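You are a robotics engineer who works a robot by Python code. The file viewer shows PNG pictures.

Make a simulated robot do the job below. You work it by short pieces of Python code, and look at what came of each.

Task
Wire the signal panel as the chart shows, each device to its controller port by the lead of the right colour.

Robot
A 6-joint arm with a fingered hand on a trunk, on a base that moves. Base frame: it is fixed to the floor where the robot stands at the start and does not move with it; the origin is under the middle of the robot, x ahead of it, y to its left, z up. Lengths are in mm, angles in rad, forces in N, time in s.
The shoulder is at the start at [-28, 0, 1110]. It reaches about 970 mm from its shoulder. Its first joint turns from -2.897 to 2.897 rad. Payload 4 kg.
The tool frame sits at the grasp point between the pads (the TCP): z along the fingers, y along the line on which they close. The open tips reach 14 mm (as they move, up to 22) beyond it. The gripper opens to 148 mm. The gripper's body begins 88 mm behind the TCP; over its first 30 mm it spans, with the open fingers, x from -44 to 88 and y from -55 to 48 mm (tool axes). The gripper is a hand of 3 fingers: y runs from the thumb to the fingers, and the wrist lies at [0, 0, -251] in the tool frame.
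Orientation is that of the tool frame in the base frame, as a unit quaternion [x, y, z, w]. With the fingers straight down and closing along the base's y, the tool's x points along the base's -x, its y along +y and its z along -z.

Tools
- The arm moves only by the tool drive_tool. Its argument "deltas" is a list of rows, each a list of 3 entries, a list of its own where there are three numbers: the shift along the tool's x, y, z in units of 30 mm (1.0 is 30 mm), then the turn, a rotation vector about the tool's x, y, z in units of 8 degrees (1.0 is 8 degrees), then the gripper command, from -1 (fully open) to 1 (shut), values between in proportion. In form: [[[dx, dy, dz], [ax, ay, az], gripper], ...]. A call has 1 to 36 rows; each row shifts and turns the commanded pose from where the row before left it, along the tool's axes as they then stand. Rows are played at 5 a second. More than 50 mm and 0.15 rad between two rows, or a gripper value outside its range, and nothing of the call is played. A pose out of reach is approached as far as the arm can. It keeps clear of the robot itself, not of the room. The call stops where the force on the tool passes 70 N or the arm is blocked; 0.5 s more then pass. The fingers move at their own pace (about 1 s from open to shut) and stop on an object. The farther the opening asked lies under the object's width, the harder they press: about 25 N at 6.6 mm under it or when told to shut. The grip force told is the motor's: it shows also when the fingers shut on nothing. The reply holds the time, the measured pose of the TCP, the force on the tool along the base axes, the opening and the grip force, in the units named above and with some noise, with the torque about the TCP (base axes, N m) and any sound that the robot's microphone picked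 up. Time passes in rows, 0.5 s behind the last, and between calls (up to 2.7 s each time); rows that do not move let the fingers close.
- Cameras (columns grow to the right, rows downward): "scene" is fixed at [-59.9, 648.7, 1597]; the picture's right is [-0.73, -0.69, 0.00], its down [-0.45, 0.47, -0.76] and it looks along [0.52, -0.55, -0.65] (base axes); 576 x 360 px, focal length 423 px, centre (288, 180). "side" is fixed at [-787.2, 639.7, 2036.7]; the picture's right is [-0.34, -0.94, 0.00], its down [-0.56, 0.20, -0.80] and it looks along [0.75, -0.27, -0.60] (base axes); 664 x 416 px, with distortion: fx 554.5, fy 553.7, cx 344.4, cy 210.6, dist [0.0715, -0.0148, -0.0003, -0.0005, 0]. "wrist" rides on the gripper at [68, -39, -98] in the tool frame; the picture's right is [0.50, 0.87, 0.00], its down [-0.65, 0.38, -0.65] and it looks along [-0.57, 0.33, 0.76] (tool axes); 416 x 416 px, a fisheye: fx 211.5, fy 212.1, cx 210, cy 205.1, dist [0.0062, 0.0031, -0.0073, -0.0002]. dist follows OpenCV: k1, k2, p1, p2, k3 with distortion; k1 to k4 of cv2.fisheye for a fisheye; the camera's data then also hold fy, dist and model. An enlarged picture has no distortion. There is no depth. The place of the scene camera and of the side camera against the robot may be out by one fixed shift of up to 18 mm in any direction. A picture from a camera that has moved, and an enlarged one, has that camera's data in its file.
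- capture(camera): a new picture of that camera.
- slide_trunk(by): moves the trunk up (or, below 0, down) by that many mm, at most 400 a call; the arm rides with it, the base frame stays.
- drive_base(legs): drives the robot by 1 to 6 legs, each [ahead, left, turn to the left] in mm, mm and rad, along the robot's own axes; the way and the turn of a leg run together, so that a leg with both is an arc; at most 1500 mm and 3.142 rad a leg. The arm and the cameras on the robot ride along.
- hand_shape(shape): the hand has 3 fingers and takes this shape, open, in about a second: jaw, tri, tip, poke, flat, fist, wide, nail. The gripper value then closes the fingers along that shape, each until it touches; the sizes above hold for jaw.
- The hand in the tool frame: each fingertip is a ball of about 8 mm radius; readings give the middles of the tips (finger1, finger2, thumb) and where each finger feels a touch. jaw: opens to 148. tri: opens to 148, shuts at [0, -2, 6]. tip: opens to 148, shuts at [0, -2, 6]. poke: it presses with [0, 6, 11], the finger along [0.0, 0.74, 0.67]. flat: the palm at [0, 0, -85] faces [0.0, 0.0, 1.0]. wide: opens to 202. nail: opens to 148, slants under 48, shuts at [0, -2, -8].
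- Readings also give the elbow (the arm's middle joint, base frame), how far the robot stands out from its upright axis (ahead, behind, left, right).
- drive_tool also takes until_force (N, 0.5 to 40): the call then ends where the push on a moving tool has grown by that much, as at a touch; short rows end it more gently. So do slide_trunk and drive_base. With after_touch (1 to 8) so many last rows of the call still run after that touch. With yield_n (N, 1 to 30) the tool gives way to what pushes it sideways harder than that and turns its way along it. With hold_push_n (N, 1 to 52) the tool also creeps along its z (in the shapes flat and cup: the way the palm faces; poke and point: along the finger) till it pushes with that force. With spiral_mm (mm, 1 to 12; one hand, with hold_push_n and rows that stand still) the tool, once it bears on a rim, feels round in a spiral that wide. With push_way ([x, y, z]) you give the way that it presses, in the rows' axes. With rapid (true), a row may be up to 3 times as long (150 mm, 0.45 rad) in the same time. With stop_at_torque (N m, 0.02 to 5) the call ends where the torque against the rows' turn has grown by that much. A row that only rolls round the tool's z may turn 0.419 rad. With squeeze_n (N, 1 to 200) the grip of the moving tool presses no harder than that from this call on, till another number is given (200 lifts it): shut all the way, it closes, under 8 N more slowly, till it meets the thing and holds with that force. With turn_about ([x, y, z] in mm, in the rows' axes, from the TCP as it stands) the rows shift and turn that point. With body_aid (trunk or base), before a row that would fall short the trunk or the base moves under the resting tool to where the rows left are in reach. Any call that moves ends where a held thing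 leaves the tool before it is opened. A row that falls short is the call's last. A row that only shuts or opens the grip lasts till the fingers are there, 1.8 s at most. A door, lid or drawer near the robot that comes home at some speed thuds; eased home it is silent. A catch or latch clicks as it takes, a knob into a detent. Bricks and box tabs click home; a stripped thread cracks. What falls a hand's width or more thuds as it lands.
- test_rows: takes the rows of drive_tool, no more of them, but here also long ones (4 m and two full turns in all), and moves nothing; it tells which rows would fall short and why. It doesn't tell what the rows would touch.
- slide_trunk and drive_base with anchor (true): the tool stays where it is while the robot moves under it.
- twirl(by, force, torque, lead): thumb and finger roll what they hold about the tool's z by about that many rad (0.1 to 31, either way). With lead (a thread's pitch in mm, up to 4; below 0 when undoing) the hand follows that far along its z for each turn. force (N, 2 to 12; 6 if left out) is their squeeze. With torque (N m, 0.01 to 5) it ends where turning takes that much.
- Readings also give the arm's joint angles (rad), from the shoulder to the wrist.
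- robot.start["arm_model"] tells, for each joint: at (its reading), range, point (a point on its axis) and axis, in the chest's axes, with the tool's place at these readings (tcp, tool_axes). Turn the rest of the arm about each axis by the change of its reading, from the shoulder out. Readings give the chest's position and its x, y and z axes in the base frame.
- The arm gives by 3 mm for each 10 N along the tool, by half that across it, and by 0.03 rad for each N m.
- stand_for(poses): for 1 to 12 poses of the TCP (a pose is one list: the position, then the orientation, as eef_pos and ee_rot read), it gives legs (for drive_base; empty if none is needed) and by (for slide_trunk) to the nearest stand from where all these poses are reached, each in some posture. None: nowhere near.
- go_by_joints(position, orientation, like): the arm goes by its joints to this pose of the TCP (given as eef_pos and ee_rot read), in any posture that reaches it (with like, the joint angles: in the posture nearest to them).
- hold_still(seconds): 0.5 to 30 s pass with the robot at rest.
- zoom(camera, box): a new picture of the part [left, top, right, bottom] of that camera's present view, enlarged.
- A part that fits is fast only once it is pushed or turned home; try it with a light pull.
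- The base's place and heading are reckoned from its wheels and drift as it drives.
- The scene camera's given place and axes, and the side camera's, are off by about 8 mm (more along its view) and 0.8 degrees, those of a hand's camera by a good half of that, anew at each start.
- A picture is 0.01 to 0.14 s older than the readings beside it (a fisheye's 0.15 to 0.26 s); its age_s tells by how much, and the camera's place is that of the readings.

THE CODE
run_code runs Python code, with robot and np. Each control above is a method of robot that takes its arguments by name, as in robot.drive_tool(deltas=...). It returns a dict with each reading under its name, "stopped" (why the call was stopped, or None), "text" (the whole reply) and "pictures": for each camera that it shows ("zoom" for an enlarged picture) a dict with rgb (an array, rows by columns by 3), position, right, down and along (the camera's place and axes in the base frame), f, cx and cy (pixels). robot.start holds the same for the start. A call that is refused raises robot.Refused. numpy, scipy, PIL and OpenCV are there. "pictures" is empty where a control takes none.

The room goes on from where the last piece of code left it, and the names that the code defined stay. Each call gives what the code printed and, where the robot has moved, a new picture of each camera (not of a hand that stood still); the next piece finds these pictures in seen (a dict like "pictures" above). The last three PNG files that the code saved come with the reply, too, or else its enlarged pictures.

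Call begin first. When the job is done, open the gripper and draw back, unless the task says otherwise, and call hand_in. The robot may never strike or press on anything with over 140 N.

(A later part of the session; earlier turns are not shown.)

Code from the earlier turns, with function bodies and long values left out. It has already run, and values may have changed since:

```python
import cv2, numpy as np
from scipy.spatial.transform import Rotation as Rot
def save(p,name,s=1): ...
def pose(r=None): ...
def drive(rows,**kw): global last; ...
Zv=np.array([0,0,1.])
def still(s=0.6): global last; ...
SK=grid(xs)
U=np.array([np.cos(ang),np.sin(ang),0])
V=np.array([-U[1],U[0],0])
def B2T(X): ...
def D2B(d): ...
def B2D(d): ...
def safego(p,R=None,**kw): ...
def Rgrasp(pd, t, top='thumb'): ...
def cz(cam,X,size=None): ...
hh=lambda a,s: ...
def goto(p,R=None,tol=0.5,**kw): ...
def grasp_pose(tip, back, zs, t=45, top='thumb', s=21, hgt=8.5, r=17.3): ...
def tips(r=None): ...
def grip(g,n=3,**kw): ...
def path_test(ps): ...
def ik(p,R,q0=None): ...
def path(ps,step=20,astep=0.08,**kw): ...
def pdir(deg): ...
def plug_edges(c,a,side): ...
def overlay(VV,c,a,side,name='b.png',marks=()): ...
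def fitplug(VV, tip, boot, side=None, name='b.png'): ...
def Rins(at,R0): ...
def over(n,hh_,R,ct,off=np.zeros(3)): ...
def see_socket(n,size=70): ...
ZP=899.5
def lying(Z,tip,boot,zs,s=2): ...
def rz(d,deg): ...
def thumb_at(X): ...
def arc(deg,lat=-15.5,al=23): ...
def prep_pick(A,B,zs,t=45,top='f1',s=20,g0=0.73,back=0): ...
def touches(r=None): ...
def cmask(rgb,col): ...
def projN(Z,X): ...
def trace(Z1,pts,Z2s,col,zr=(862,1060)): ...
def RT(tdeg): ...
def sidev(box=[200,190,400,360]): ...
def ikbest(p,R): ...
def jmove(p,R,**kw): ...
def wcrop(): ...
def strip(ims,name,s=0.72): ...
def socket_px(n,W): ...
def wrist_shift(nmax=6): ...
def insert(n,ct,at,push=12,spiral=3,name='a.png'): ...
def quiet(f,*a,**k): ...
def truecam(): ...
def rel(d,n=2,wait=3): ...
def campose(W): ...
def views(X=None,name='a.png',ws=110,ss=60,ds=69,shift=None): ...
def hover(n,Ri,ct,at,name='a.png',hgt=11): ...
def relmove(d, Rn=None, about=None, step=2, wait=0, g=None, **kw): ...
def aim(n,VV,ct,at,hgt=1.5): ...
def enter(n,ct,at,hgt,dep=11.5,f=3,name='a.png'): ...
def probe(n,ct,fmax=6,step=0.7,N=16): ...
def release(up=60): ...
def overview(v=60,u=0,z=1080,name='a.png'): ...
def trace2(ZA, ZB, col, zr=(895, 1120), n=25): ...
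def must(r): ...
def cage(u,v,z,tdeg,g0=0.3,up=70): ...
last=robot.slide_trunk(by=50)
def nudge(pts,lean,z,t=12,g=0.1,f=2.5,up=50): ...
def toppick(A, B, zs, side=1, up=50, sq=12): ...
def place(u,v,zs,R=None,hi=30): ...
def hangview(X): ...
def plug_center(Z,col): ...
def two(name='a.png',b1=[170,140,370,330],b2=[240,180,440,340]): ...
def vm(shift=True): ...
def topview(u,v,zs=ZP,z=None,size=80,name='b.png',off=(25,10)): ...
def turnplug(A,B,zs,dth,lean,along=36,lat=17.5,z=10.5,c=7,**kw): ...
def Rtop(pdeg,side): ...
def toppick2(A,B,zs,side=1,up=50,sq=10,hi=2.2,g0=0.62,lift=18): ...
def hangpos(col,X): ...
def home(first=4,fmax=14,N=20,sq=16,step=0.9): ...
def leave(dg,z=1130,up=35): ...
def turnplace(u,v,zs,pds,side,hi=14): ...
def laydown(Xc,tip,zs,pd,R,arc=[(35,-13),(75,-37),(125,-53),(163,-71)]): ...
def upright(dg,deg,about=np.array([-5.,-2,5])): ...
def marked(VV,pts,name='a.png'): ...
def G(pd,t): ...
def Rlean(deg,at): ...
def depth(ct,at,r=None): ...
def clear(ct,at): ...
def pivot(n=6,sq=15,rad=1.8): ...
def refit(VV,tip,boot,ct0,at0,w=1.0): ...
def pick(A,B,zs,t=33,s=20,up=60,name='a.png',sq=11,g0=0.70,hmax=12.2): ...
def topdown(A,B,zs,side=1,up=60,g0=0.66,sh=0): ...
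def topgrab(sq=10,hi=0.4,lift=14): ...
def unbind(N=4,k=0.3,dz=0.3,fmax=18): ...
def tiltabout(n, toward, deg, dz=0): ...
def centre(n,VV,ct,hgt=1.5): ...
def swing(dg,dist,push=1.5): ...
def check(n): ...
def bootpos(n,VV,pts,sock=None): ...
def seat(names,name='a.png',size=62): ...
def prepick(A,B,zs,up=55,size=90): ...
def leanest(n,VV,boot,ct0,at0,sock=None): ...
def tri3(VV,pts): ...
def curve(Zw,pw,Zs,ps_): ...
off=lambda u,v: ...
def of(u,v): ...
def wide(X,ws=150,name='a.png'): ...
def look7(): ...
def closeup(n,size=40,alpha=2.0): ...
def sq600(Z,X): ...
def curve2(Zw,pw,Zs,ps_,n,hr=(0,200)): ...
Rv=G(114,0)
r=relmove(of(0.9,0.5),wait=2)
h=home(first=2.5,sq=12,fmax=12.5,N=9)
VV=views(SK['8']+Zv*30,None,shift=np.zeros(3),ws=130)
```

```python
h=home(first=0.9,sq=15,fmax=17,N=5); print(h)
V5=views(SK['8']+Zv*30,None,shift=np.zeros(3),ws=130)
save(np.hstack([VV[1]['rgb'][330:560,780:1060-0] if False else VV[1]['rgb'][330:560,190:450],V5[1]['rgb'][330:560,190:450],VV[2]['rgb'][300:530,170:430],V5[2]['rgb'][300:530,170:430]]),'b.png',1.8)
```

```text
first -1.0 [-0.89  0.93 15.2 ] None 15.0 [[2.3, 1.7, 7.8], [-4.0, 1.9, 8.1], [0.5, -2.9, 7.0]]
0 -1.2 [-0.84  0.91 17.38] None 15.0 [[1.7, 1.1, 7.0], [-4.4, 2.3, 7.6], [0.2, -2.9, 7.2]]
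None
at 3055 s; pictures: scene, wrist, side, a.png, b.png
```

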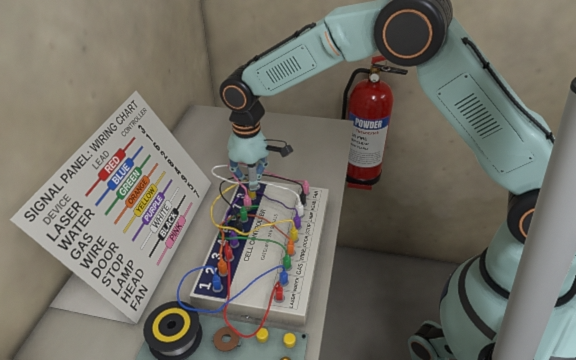

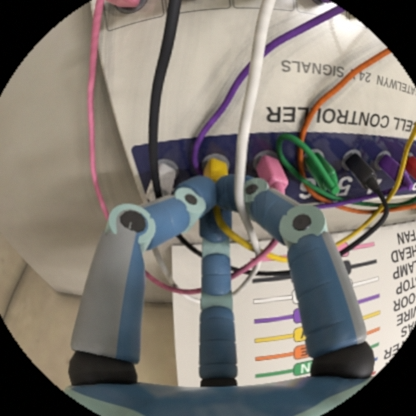

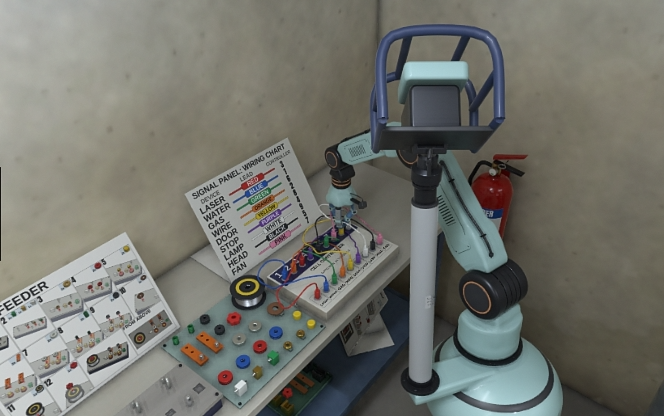

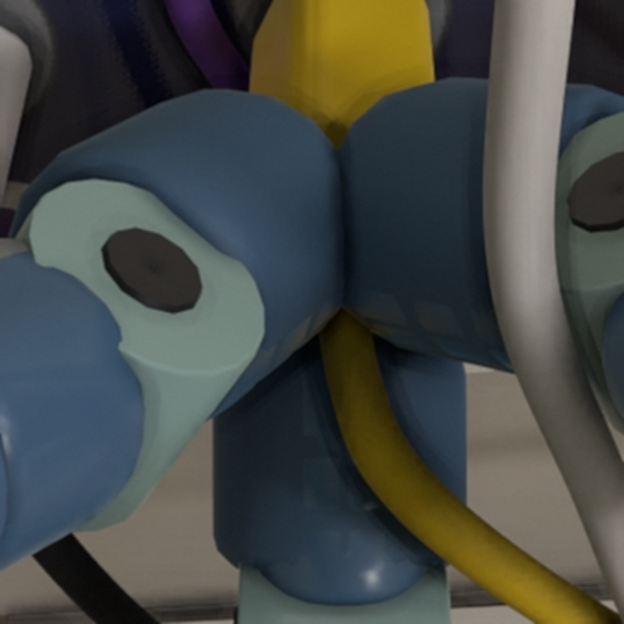

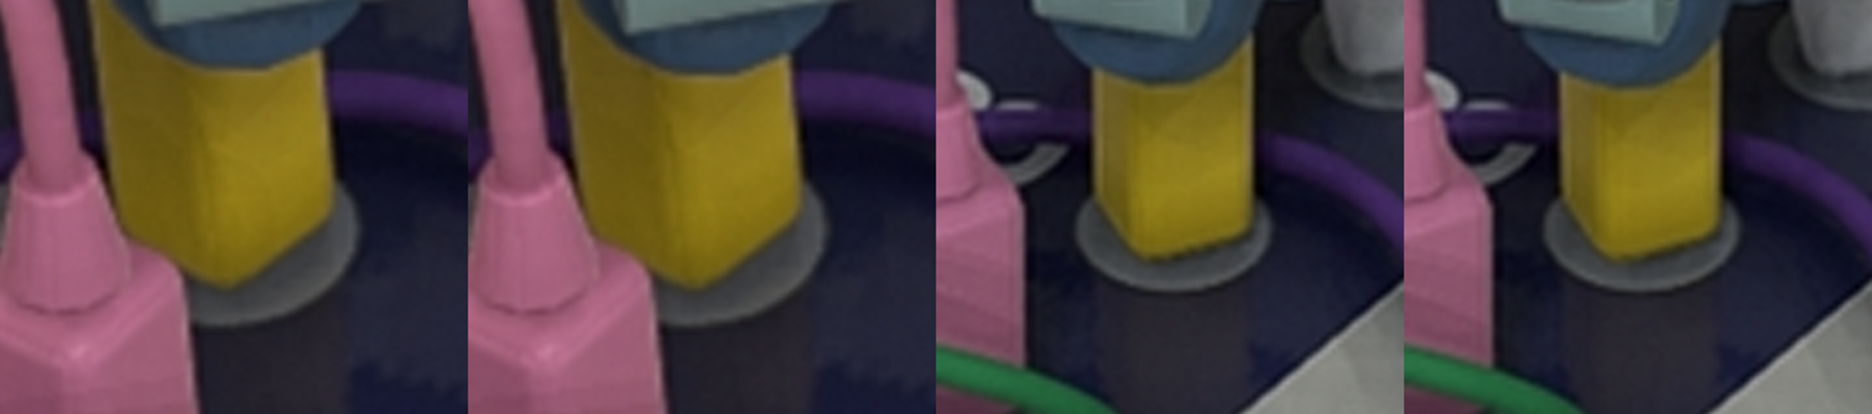

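```python
r=relmove(Zv*4.5,step=1.5,wait=2,squeeze_n=6); print(B2D(np.array(r['mean force'])),r.get('heard'))
r=drive([[[0,0,0],[0,0,0],0.75]]*5); print(B2D(np.array(r['mean force'])),r.get('heard'),r.get('touch'))
r=path([(SK['8']+of(0,1)+Zv*54,Rv)],step=2,until_force=2.0)
r=drive([[[0,0,0],[0,0,0],0.55]]*5)
r=path([(SK['8']+of(-1,4)+Zv*57,Rv),(SK['8']+of(-1,5)+Zv*100,Rv),(SK['8']+of(-15,5)+Zv*150,Rv),(SK['8']+of(-50,15)+Zv*220,Rv)],step=4,until_force=2.0); print(r.get('heard'),r.get('touch'))
still(1)
seat(['LAMP','5','6','7','8','9'],'c.png')
```

```text
[-0.46  0.33  8.58] None
[-0.35  0.19  0.19] None None
None None
at 3072 s; pictures: scene, wrist, side, c.png
```

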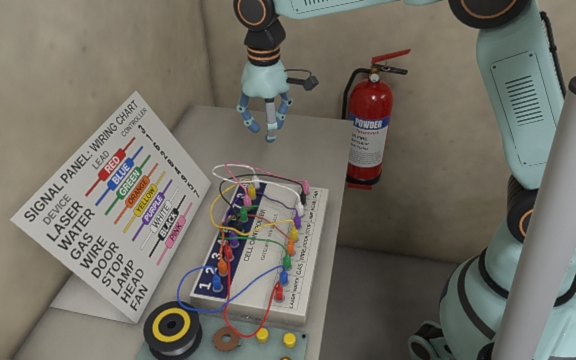

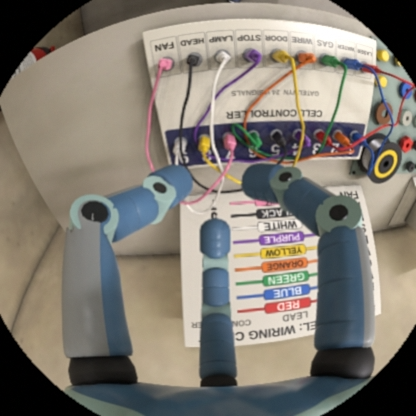

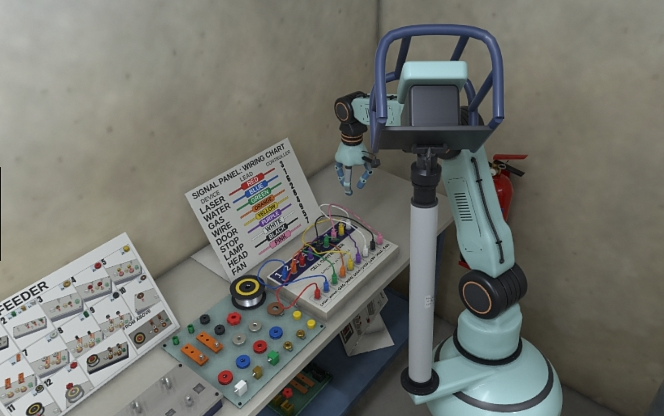

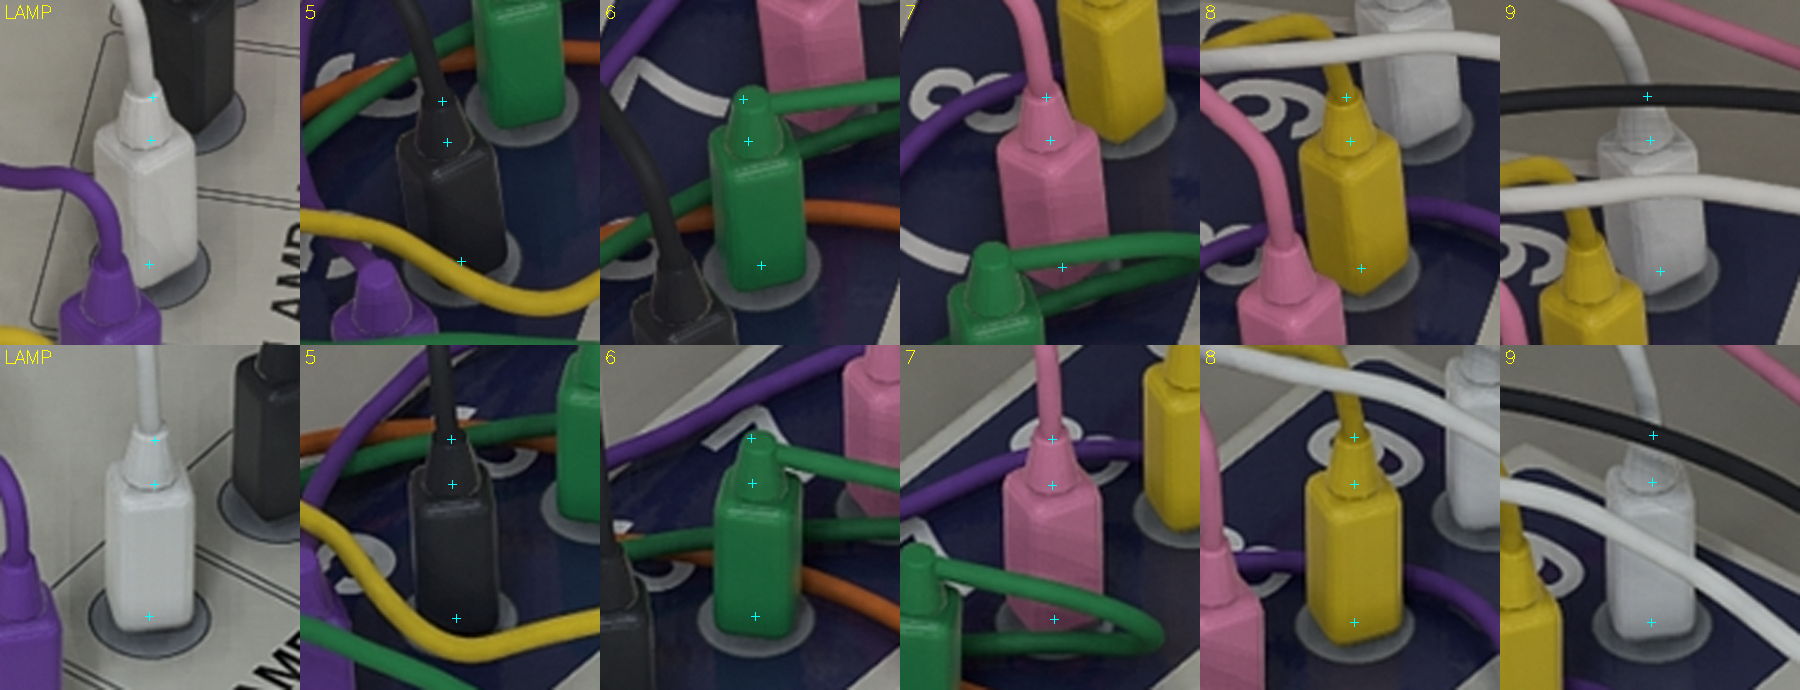

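```python
from scipy.spatial import ConvexHull
from scipy.optimize import minimize
from scipy.ndimage import map_coordinates, gaussian_filter
ALL=['LASER','WATER','GAS','WIRE','DOOR','STOP','LAMP','HEAD','FAN']+[str(i) for i in range(1,10)]
def projN(Z,X):
    d=X-np.array(Z['position']); z=d@np.array(Z['along'])
    return np.stack([Z['cx']+Z['f']*(d@np.array(Z['right']))/z,Z['cy']+Z['f']*(d@np.array(Z['down']))/z],-1)
sp=[]
for th in np.linspace(0,2*np.pi,12,endpoint=False):
    for ph in (-1.57,-1.0,-0.5,0,0.5,1.0,1.57): sp.append([np.cos(th)*np.cos(ph),np.sin(th)*np.cos(ph),np.sin(ph)])
sp=np.array(sp)
def boxpts(a=6.8,rc=1.6,H=30):
    return np.vstack([np.array([sx*(a-rc),sy*(a-rc),z])+sp*rc for sx in(-1,1) for sy in(-1,1) for z in(rc,H-rc)])
BP=boxpts(); M_=np.column_stack([U,V,Zv])
def sil(Z,n,x,N=160):
    yaw,dz,du,dv,tu,tv=x
    R=Rot.from_rotvec(np.deg2rad([-tv,tu,0])).as_matrix()@Rot.from_rotvec([0,0,np.deg2rad(yaw)]).as_matrix()
    P=SK[n]+(BP@R.T+[du,dv,dz])@M_.T; q=projN(Z,P); h=q[ConvexHull(q).vertices]; h=np.vstack([h,h[:1]])
    s=np.r_[0,np.cumsum(np.linalg.norm(np.diff(h,axis=0),axis=1))]; t=np.linspace(0,s[-1],N,endpoint=False)
    pts=np.stack([np.interp(t,s,h[:,0]),np.interp(t,s,h[:,1])],1); tg=np.roll(pts,-1,0)-np.roll(pts,1,0); tg/=np.linalg.norm(tg,axis=1)[:,None]
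    nr=np.stack([tg[:,1],-tg[:,0]],1); return pts,nr
def grab(n):
    out=[]
    for cam,size in (('scene',96),('side',111)):
        Z=dict(cz(cam,SK[n]+Zv*15,size*0.6)); Z['g']=gaussian_filter(cv2.cvtColor(Z['rgb'],cv2.COLOR_RGB2LAB).astype(float),(0.7,0.7,0)); out.append(Z)
    return out
def score(ZZ,n,x):
    tot=0
    for Z in ZZ:
        pts,nr=sil(Z,n,x); keep=nr[:,1]>-0.35; pts=pts[keep]; nr=nr[keep]
        a=np.stack([map_coordinates(Z['g'][...,c],(pts+nr*0.8).T[::-1],order=1) for c in range(3)],1)
        b=np.stack([map_coordinates(Z['g'][...,c],(pts-nr*0.8).T[::-1],order=1) for c in range(3)],1)
        g=np.linalg.norm((a-b)*[0.6,1,1],axis=1); w=np.where(nr[:,1]>0.4,2.0,1.0)
        tot+=(np.sqrt(g+1)*w).sum()/w.sum()
    return tot-0.25*(x[2]**2+x[3]**2)-0.002*(x[4]**2+x[5]**2)
def gap(n):
    ZZ=grab(n); c=[(score(ZZ,n,[y,dz,0,0,0,0]),y,dz) for y in range(0,90,6) for dz in (0,0.7,1.4,2.1)]; c.sort(reverse=True); best=None
    for s_,y,dz in c[:3]:
        x0=np.array([y,dz,0,0,0,0.]); r=minimize(lambda x:-score(ZZ,n,x),x0,method='Nelder-Mead',options=dict(initial_simplex=np.vstack([x0,x0+np.diag([4,0.5,0.3,0.3,1.2,1.2])]),maxfev=350))
        if best is None or r.fun<best.fun: best=r
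    ims=[]
    for Z in ZZ:
        u,v=projN(Z,SK[n]+Zv*13); hw=int(Z['f']*17/np.linalg.norm(SK[n]-Z['position'])); l=int(u-hw); t=int(v-hw*1.15); k=200/(2*hw)
        c_=cv2.warpAffine(Z['rgb'],np.array([[k,0,-l*k],[0,k,-t*k]]),(200,230),flags=cv2.INTER_CUBIC)
        for q in sil(Z,n,best.x,60)[0]: cv2.circle(c_,(int(round((q[0]-l)*k)),int(round((q[1]-t)*k))),1,(0,255,255),-1)
        cv2.putText(c_,'%s %.1f'%(n,best.x[1]),(3,14),cv2.FONT_HERSHEY_SIMPLEX,0.5,(255,255,0),1); ims.append(c_)
    return best.x,np.vstack(ims)
def gaps(names,name='a.png'):
    res={n:gap(n) for n in names}
    for n in names: print(n,'gap %.2f'%res[n][0][1],'yaw %.0f'%res[n][0][0],'off',res[n][0][2:4].round(1),'tilt',res[n][0][4:].round(1))
    save(np.hstack([res[n][1] for n in names]),name); return res
g1=gaps(ALL[:9],'a.png')
```

```text
LASER gap 1.70 yaw 12 off [ 0.1 -0. ] tilt [-1.5  3. ]
WATER gap 1.60 yaw 48 off [-0.1  0.1] tilt [-2.9  3.5]
GAS gap 1.10 yaw 49 off [ 0.1 -0. ] tilt [0.8 1.4]
WIRE gap 1.42 yaw 9 off [ 0.1 -0.2] tilt [-0.4 -0.1]
DOOR gap 1.98 yaw 47 off [-0.  0.] tilt [1.1 1.1]
STOP gap 0.74 yaw 48 off [ 0.2 -0.1] tilt [0.7 1.8]
LAMP gap 1.95 yaw 47 off [ 0.2 -0.2] tilt [ 2.6 -0.6]
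HEAD gap 1.50 yaw 61 off [ 0.1 -0.3] tilt [ 2.4 -1.8]
FAN gap 1.57 yaw 68 off [0.1 0. ] tilt [-0.1  1.1]
at 3072 s; pictures: a.png
```

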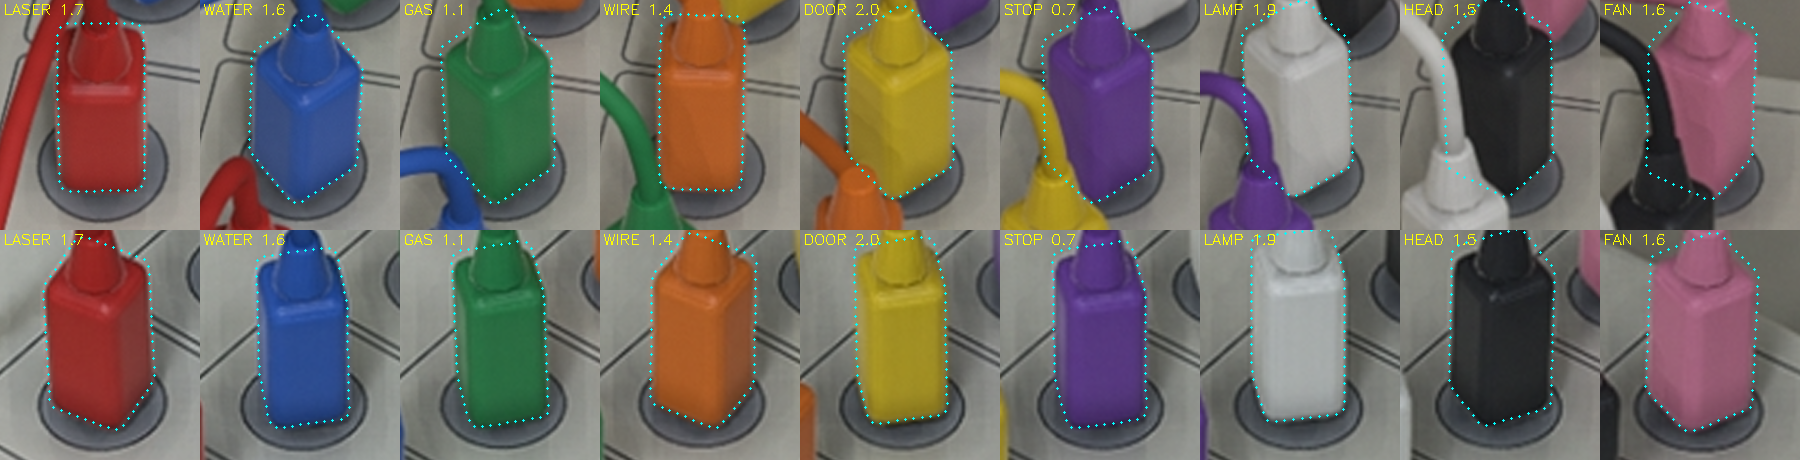

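```python
g2=gaps(ALL[9:],'b.png')
```

```text
1 gap 1.82 yaw 15 off [-0.1  0.3] tilt [-0.9  0.5]
2 gap 1.54 yaw 59 off [ 0.2 -0.1] tilt [ 0.2 -0.3]
3 gap 1.48 yaw 31 off [0.1 0. ] tilt [-1.   1.6]
4 gap 1.22 yaw 57 off [0.1 0. ] tilt [-1.3  2.7]
5 gap 0.59 yaw 49 off [0.3 0. ] tilt [ 0.5 -0.6]
6 gap 0.65 yaw 30 off [-0.1 -0.1] tilt [-1.9 -0.9]
7 gap 2.16 yaw 64 off [ 0.1 -0. ] tilt [ 0.9 -0.3]
8 gap 0.78 yaw 60 off [ 0.1 -0.2] tilt [ 0.8 -0.6]
9 gap 1.31 yaw 48 off [ 0.3 -0.1] tilt [1.1 0.5]
at 3072 s; pictures: b.png
```

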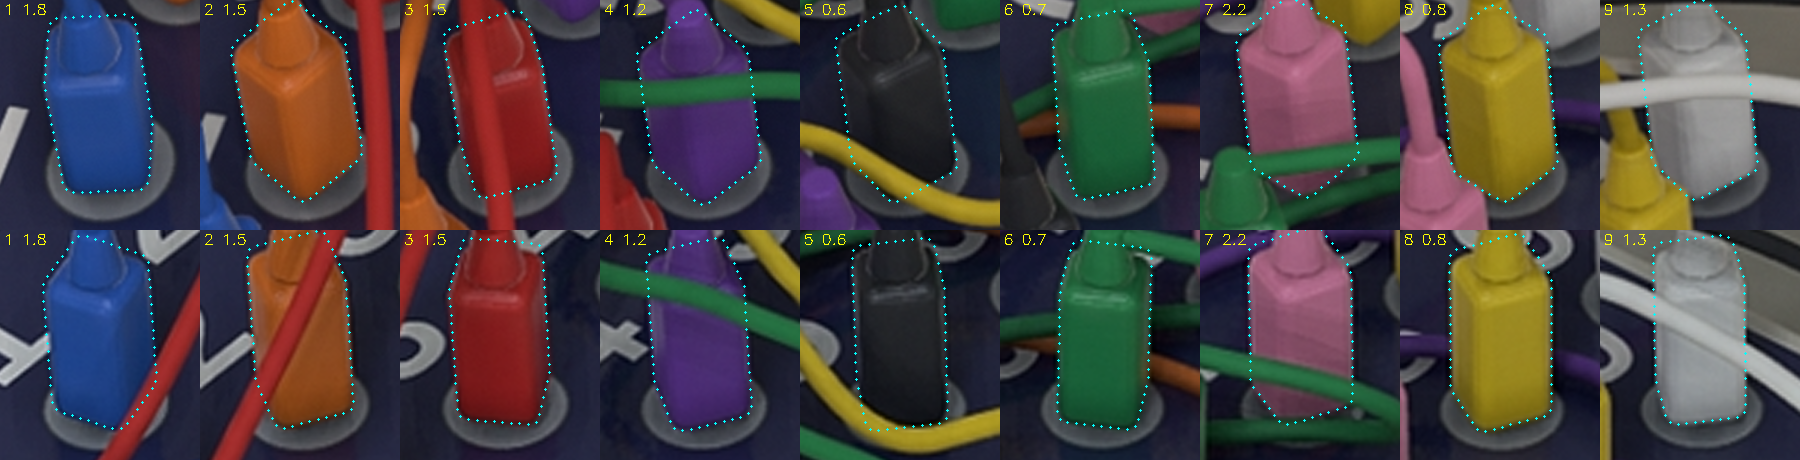

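```python
TOP='f1'
def lay(cdir,lo=85):
    return (cdir+180-lo)%120+lo
def come(n,th,g=0.76,o=(0,0),zsafe=150):
    Rv=G(th,0); p,R=pose()
    if p[2]<ZP+zsafe-3: must(path([(np.r_[p[:2],ZP+zsafe],R)],step=8,until_force=2.5))
    drive([[[0,0,0],[0,0,0],g]]*4)
    tgt=SK[n]+of(*o)+Zv*zsafe
    if path_test([(tgt,Rv)]).startswith('every row'): must(path([(tgt,Rv)],step=12,astep=0.1))
    else: must(jmove(tgt,Rv,astep=0.12))
    must(path([(SK[n]+of(*o)+Zv*95,Rv)],step=10))
    r=path([(SK[n]+of(*o)+Zv*62,Rv),(SK[n]+of(o[0]*0.5,o[1]*0.5)+Zv*49,Rv)],step=4,until_force=2.0)
    r=still(0.6); print(n,'down',B2D(np.array(r['mean force'])),r.get('heard'),r.get('touch'),(tips()-B2T(SK[n])).mean(0))
    return Rv
def see(n,name='a.png'):
    VV=views(SK[n]+Zv*35,None,shift=np.zeros(3),ws=130); ims=[Z['rgb'] for Z in VV]
    if name: save(np.hstack(ims),name)
    return VV
def hold(n):
    e=(tips()-B2T(SK[n])).mean(0); relmove(D2B(np.array([-e[0],-e[1],43-e[2]])*0.8),wait=1)
    r=drive([[[0,0,0],[0,0,0],1.0]]*7,squeeze_n=5); F=B2D(np.array(r['mean force'])); ft=np.array(r['fingertips'])
    print('closed',F,r['grasp_force'],np.hypot(ft[:,0],ft[:,1]).round(1),r.get('touch'))
    return np.hypot(ft[:,0],ft[:,1]).max()<11.5 and np.hypot(F[0],F[1])<3
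def push(fmax=15):
    z0=pose()[0][2]; r=relmove(-Zv*3.5,step=1.0,wait=2,squeeze_n=13); hd=[r.get('heard')]
    for i in range(12):
        F=B2D(np.array(r['mean force']))
        if F[2]>fmax or r['stopped'] or np.hypot(F[0],F[1])>5: break
        d=np.clip(F[:2]*0.15,-0.4,0.4)
        r=relmove(D2B([d[0],d[1],-1.0]),wait=2); hd.append(r.get('heard'))
    print('pushed',i,round(r['eef_pos'][2]-z0,1),B2D(np.array(r['mean force'])),[h for h in hd if h],r['grasp_force'],r.get('touch'))
def off_(n,g=0.7,o=(0,0),zsafe=150):
    Rv=pose()[1]; F=last['mean force'][2]
    if F>3: relmove(Zv*min(F*0.3,5),step=1.6,wait=1,squeeze_n=6)
    r=drive([[[0,0,0],[0,0,0],0.76]]*5); hd=[r.get('heard')]
    r=path([(SK[n]+Zv*54,Rv)],step=2,until_force=2.0); drive([[[0,0,0],[0,0,0],g]]*3)
    r=must(path([(SK[n]+of(*o)+Zv*60,Rv),(SK[n]+of(*o)+Zv*105,Rv),(SK[n]+of(*o)+Zv*zsafe,Rv)],step=5,until_force=2.0)); print('clear',hd,r.get('heard'),r.get('touch'))
Rv=come('LAMP',lay(-15)); VV=see('LAMP')
```

```text
LAMP down [0.33 0.   0.56] None None [-1.75 -0.16 43.42]
at 3082 s; pictures: scene, wrist, side, a.png
```

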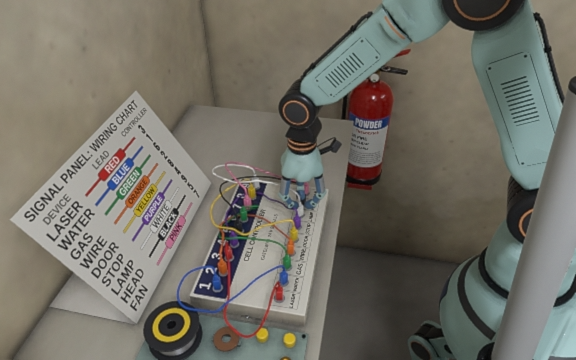

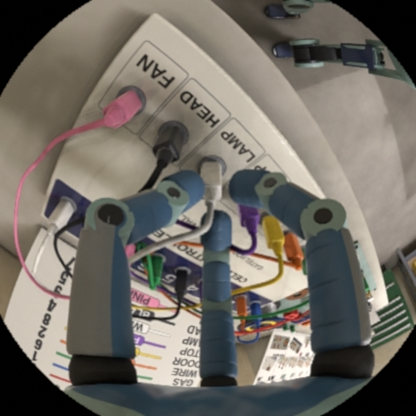

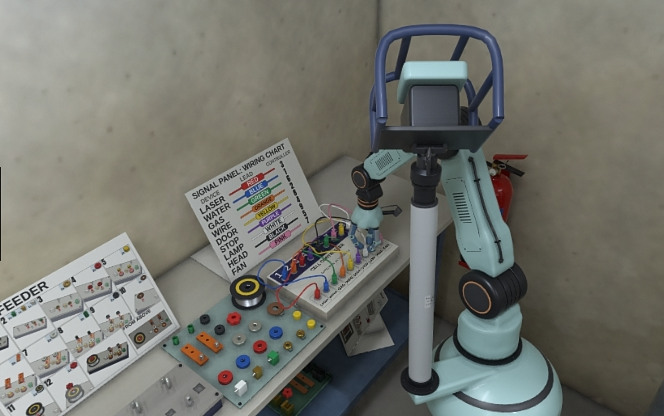

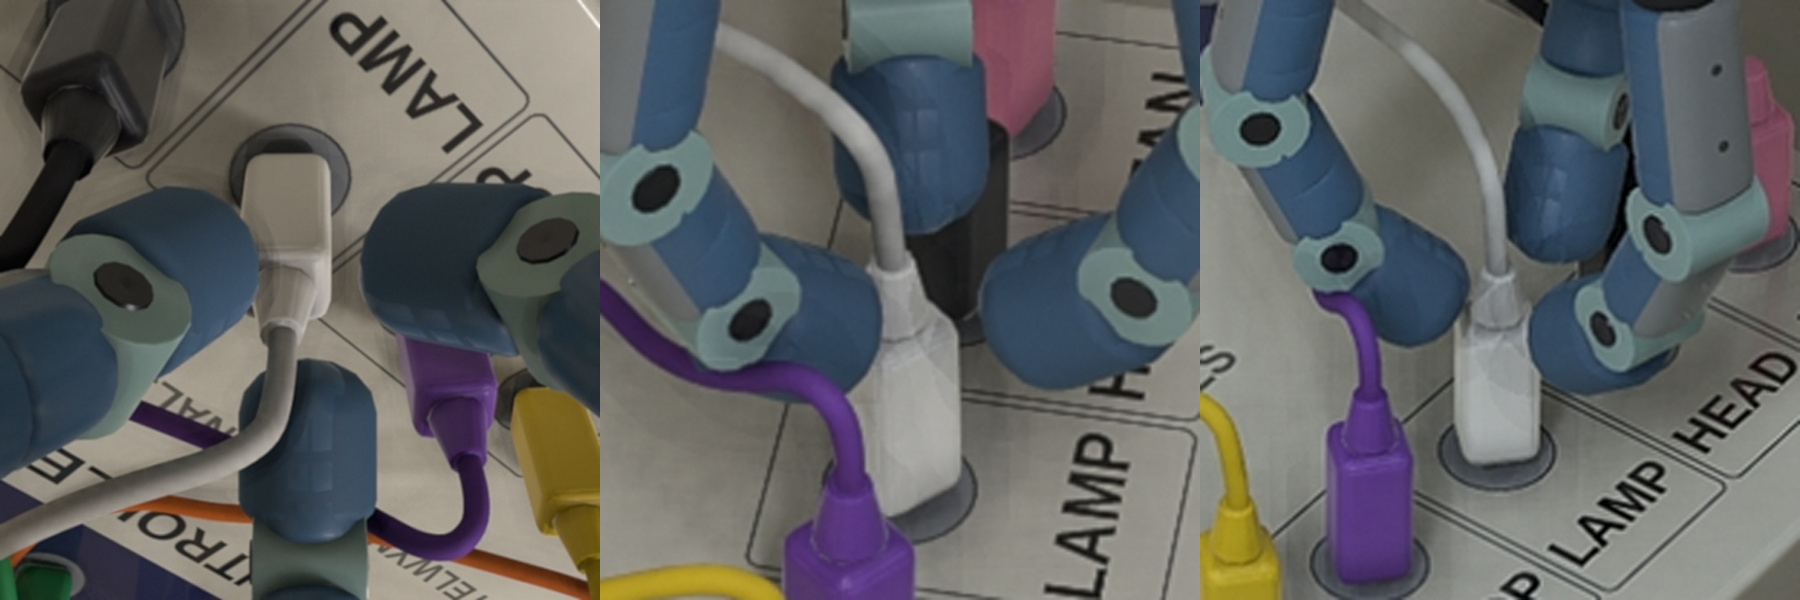

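```python
if hold('LAMP'):
    push(15); see('LAMP','b.png'); off_('LAMP')
    g=gaps(['STOP','LAMP','HEAD','FAN'],'a.png')
else: see('LAMP')
```

```text
closed [-0.01  0.15  0.5 ] 3.2 [ 6.7 10.8  9.6] [[1.4, -0.7, 7.4], [-4.4, 2.2, 7.8], [-1.0, -3.9, 6.5]]
pushed 5 -2.6 [-0.55 -0.19 15.06] [] 13.5 [[1.4, 1.3, 7.0], [-4.4, 1.9, 6.5], [-1.1, -2.7, 6.9]]
clear [None] None None
STOP gap 0.83 yaw 48 off [ 0.3 -0. ] tilt [-0.3  2.1]
LAMP gap 0.81 yaw 49 off [ 0.1 -0.1] tilt [0.  0.4]
HEAD gap 1.29 yaw 60 off [ 0.1 -0.3] tilt [ 2.4 -1.8]
FAN gap 1.54 yaw 68 off [0.1 0. ] tilt [-0.1  1.3]
at 3100 s; pictures: scene, wrist, side, b.png, a.png
```

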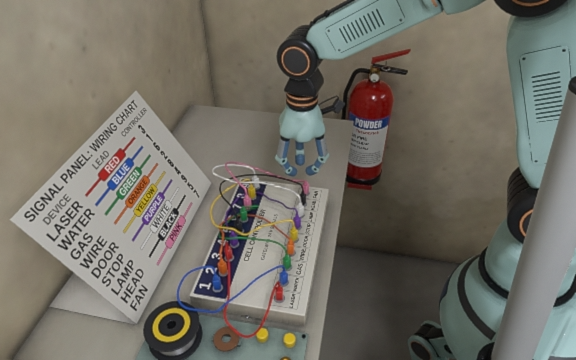

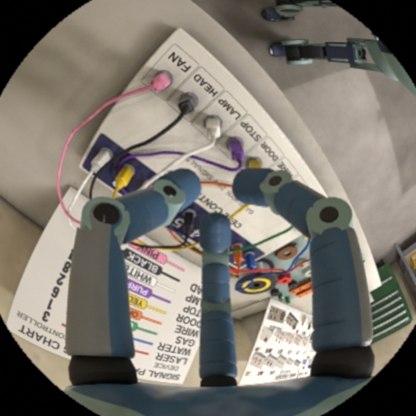

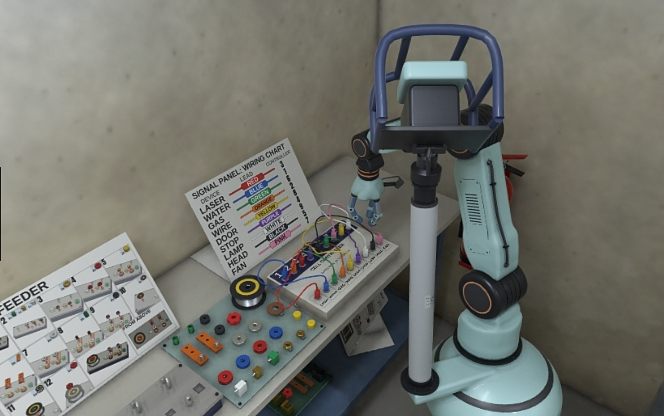

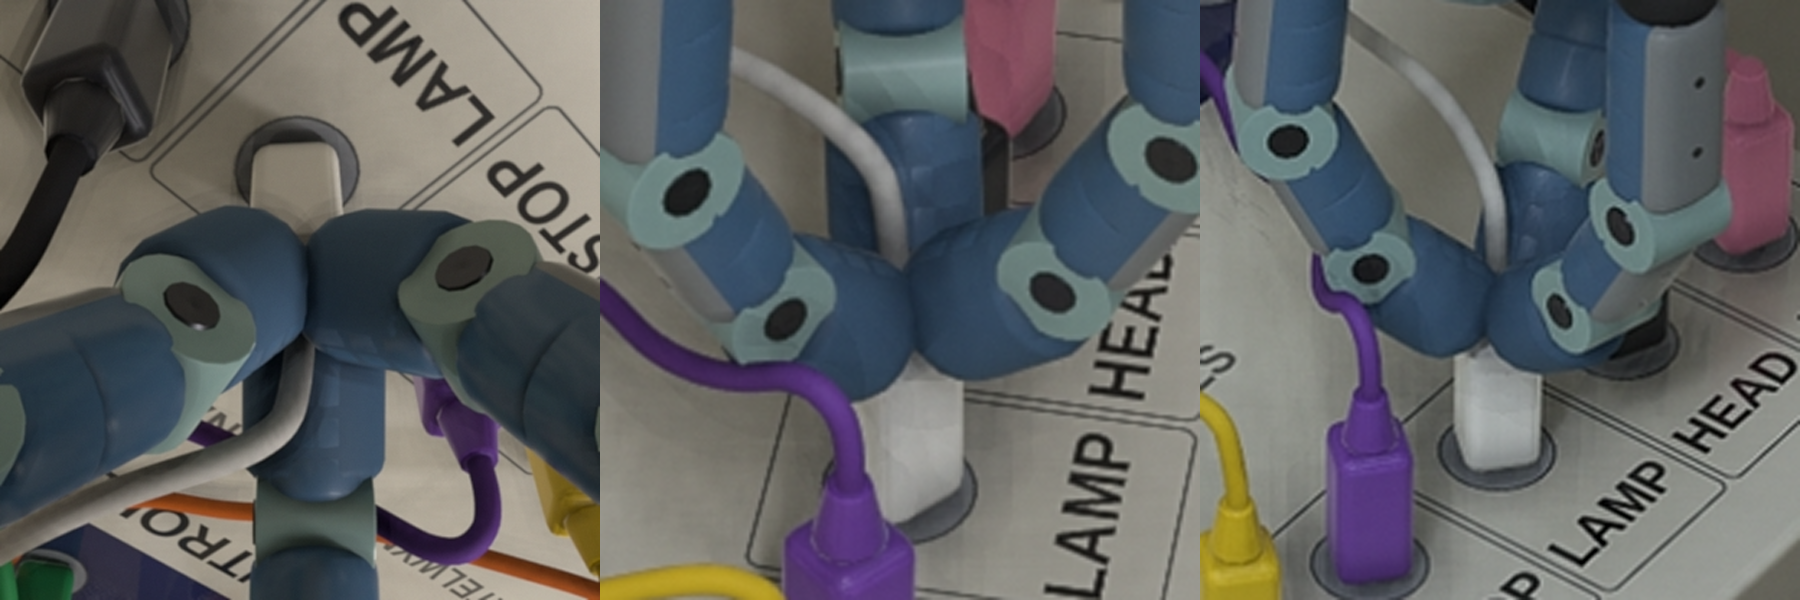

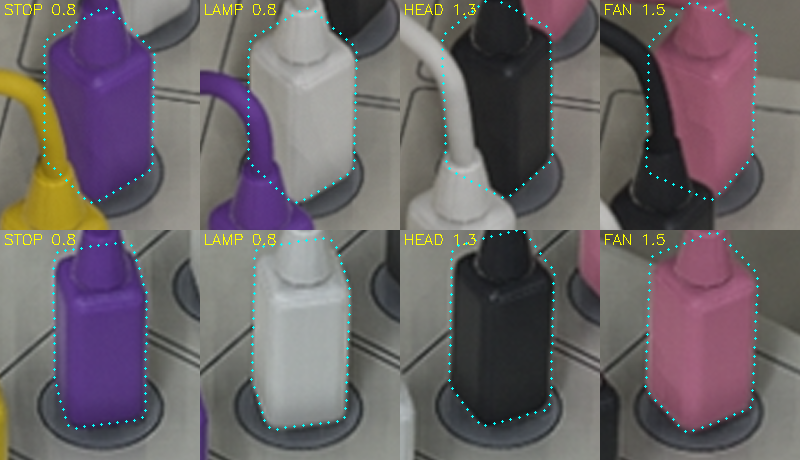

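```python
def press(n,cdir,lo=85,fmax=15,**kw):
    come(n,lay(cdir,lo),**kw); F=B2D(np.array(last['mean force'])); a=see(n,None)
    e=(tips()-B2T(SK[n])).mean(0)
    if np.linalg.norm(F)>1.8 or abs(e[2]-43)>2.5 or last.get('touch'):
        save(np.hstack([Z['rgb'] for Z in a]),'b.png'); print('CHECK'); return False
    ok=hold(n)
    if ok: push(fmax)
    b=see(n,None); save(np.vstack([np.hstack([Z['rgb'] for Z in V_]) for V_ in (a,b)]),'b.png',0.7)
    if ok: off_(n)
    else: print('CHECK')
    return ok
if press('DOOR',0): g=gaps(['GAS','WIRE','DOOR','STOP'],'a.png')
```

```text
DOOR down [-0.03 -0.23 -0.11] None None [ 0.98  0.22 44.12]
closed [ 0.26 -0.18  0.72] 3.8 [ 6.  10.2  9.4] [[-0.4, -0.2, 7.9], [-4.5, 0.7, 8.7], [-1.6, -4.4, 8.2]]
pushed 5 -1.8 [-1.01 -0.3  15.96] [] 13.6 [[-0.6, 1.0, 7.6], [-5.4, 2.0, 8.1], [-1.9, -4.2, 6.9]]
clear [None] None None
GAS gap 1.12 yaw 49 off [ 0.1 -0. ] tilt [0.9 1.4]
WIRE gap 1.40 yaw 9 off [ 0.1 -0.2] tilt [-0.4  0. ]
DOOR gap 0.96 yaw 49 off [-0.  -0.1] tilt [1.  1.6]
STOP gap 0.68 yaw 47 off [ 0.3 -0.1] tilt [-0.4  2.4]
at 3125 s; pictures: scene, wrist, side, b.png, a.png
```

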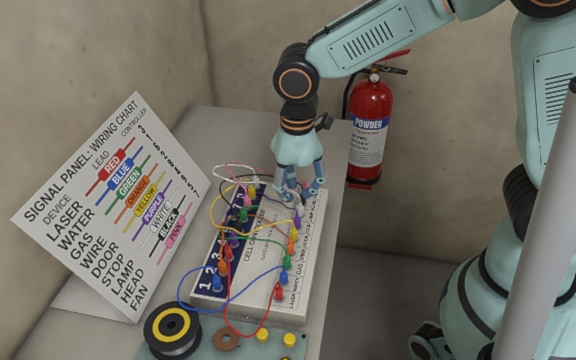

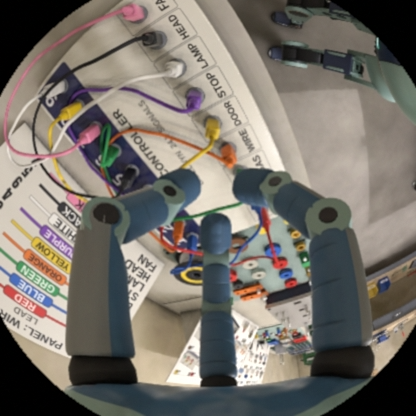

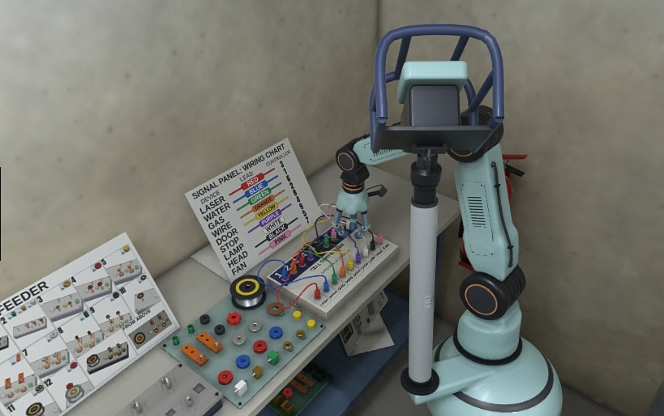

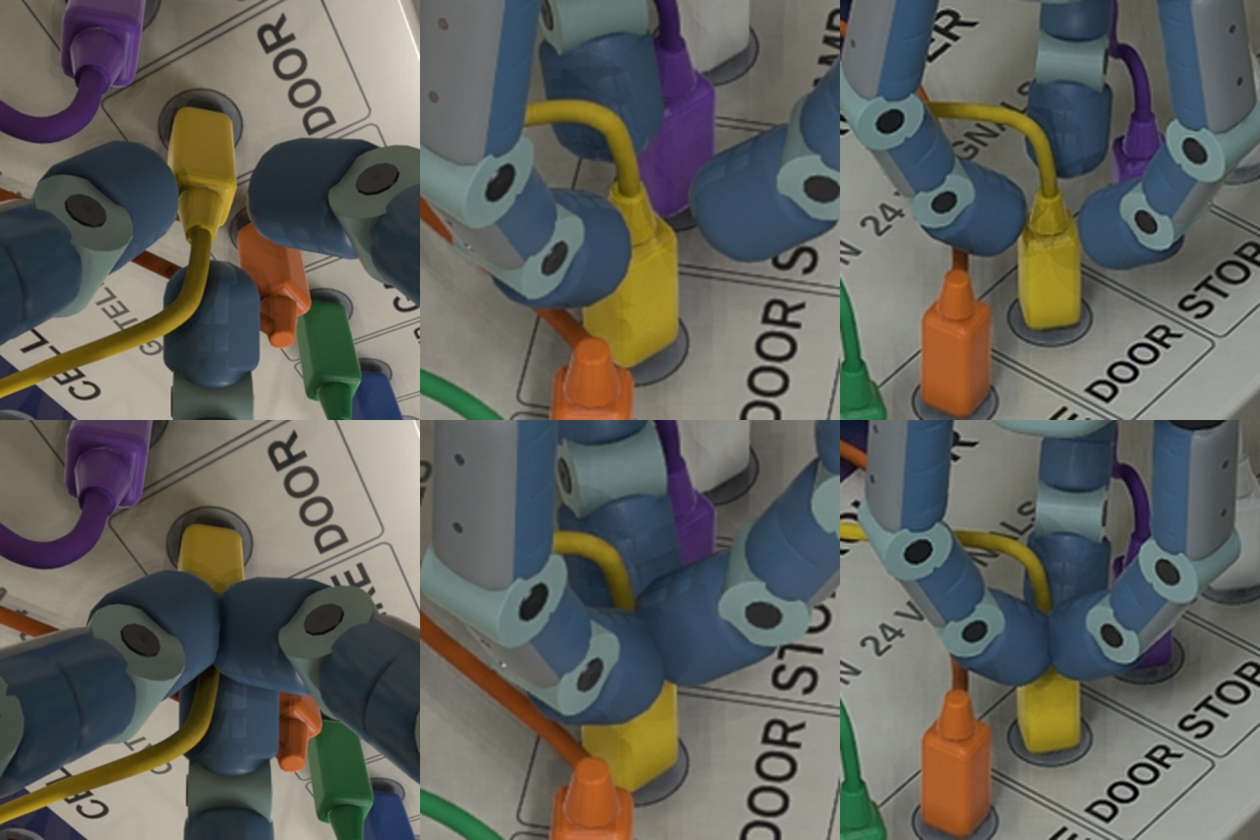

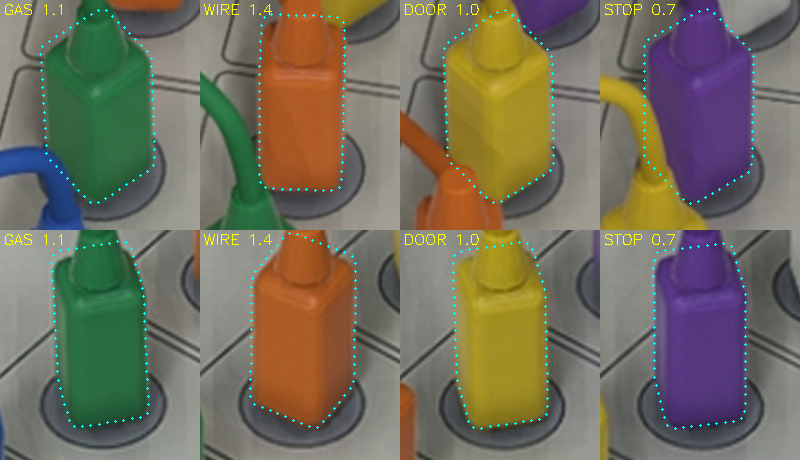

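```python
if press('WATER',42): g=gaps(['LASER','WATER','GAS'],'a.png')
```

```text
WATER down [0.02 0.08 0.16] None None [-0.14  0.27 43.75]
closed [0.1  0.4  1.38] 4.9 [10.   9.6  6.6] [[1.8, 2.8, 8.4], [-3.7, 2.9, 6.7], [0.0, -0.1, 7.9]]
pushed 5 -2.9 [ 0.14 -1.16 17.24] [] 12.8 [[3.1, 2.8, 8.0], [-3.6, 3.1, 7.9], [0.1, -1.2, 6.7]]
clear [None] None None
LASER gap 1.71 yaw 12 off [ 0.1 -0. ] tilt [-1.5  2.9]
WATER gap 0.57 yaw 50 off [-0.  0.] tilt [-1.   1.3]
GAS gap 1.07 yaw 49 off [0.1 0. ] tilt [0.9 1.3]
at 3153 s; pictures: scene, wrist, side, b.png, a.png
```

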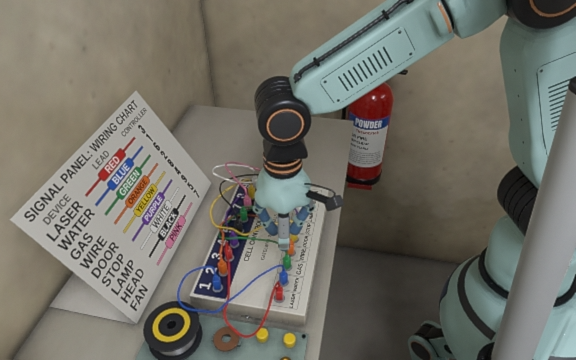

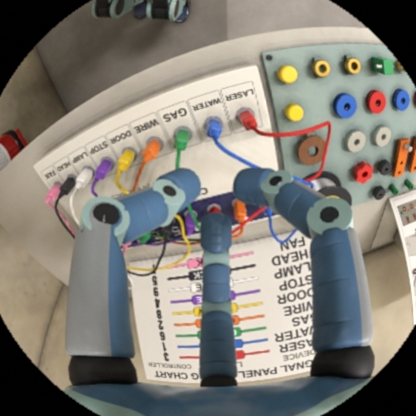

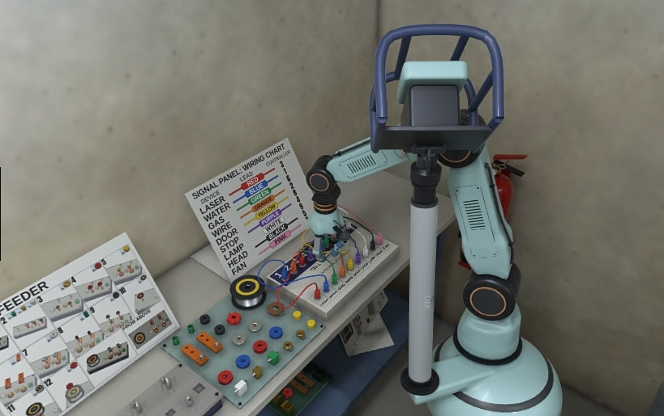

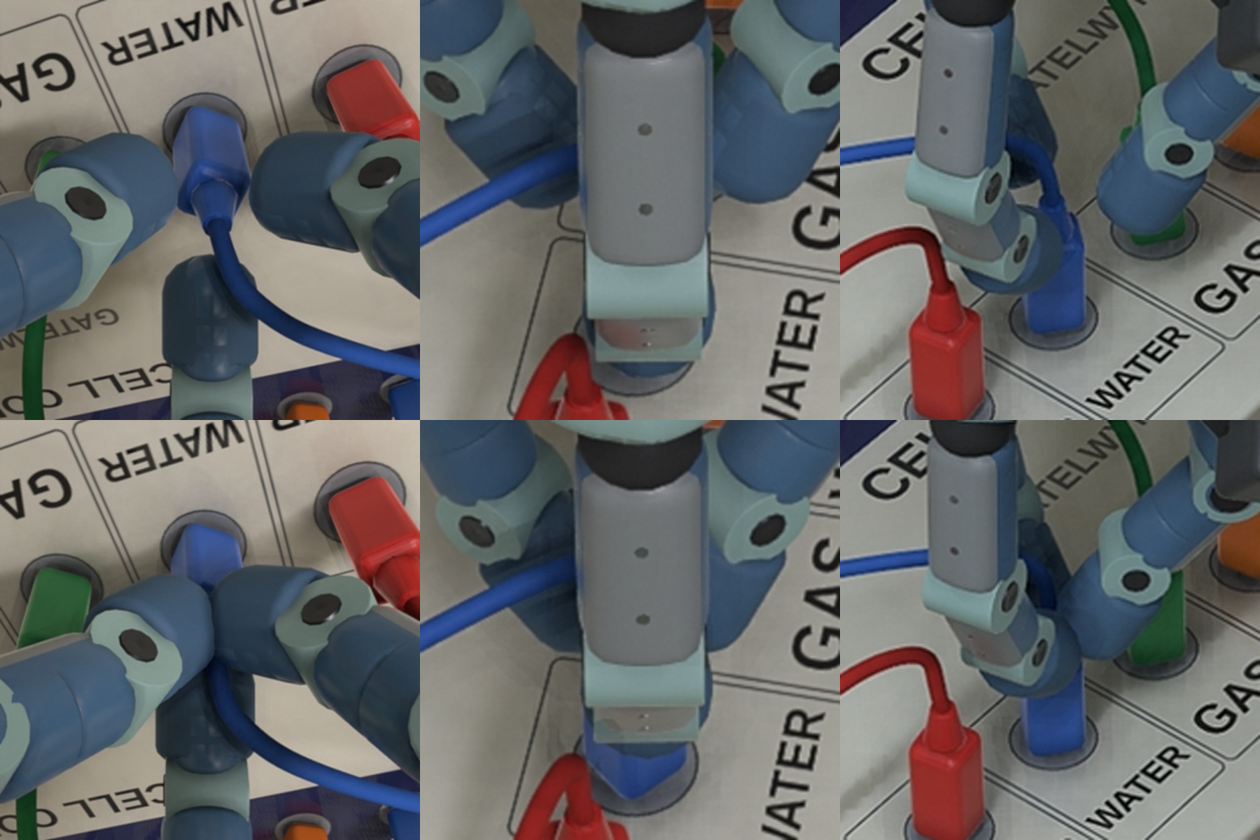

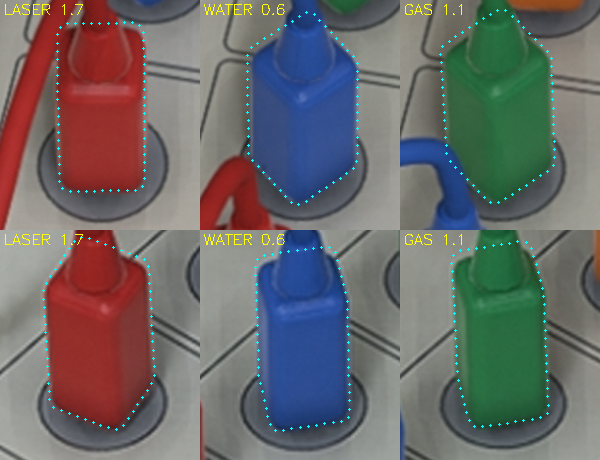

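```python
if press('LASER',72): g=gaps(['LASER','WATER','GAS'],'a.png')
```

```text
LASER down [-0.09  0.    0.32] None None [-0.58  0.86 43.98]
closed [0.04 0.06 2.2 ] 5.2 [ 7.4 10.6  7.7] [[1.7, 1.8, 9.2], [-4.2, 1.8, 8.8], [-1.4, -3.6, 9.6]]
pushed 5 -3.8 [ 1.22 -0.61 17.06] [] 13.6 [[1.2, 0.8, 7.1], [-3.7, 2.0, 6.7], [-0.7, -1.9, 6.5]]
clear [None] None None
LASER gap 0.62 yaw 12 off [ 0.1 -0.1] tilt [-1.   0.6]
WATER gap 0.65 yaw 49 off [-0.1  0. ] tilt [-0.9  1.3]
GAS gap 2.29 yaw 50 off [0.1 0.2] tilt [-5.4  7.1]
at 3180 s; pictures: scene, wrist, side, b.png, a.png
```

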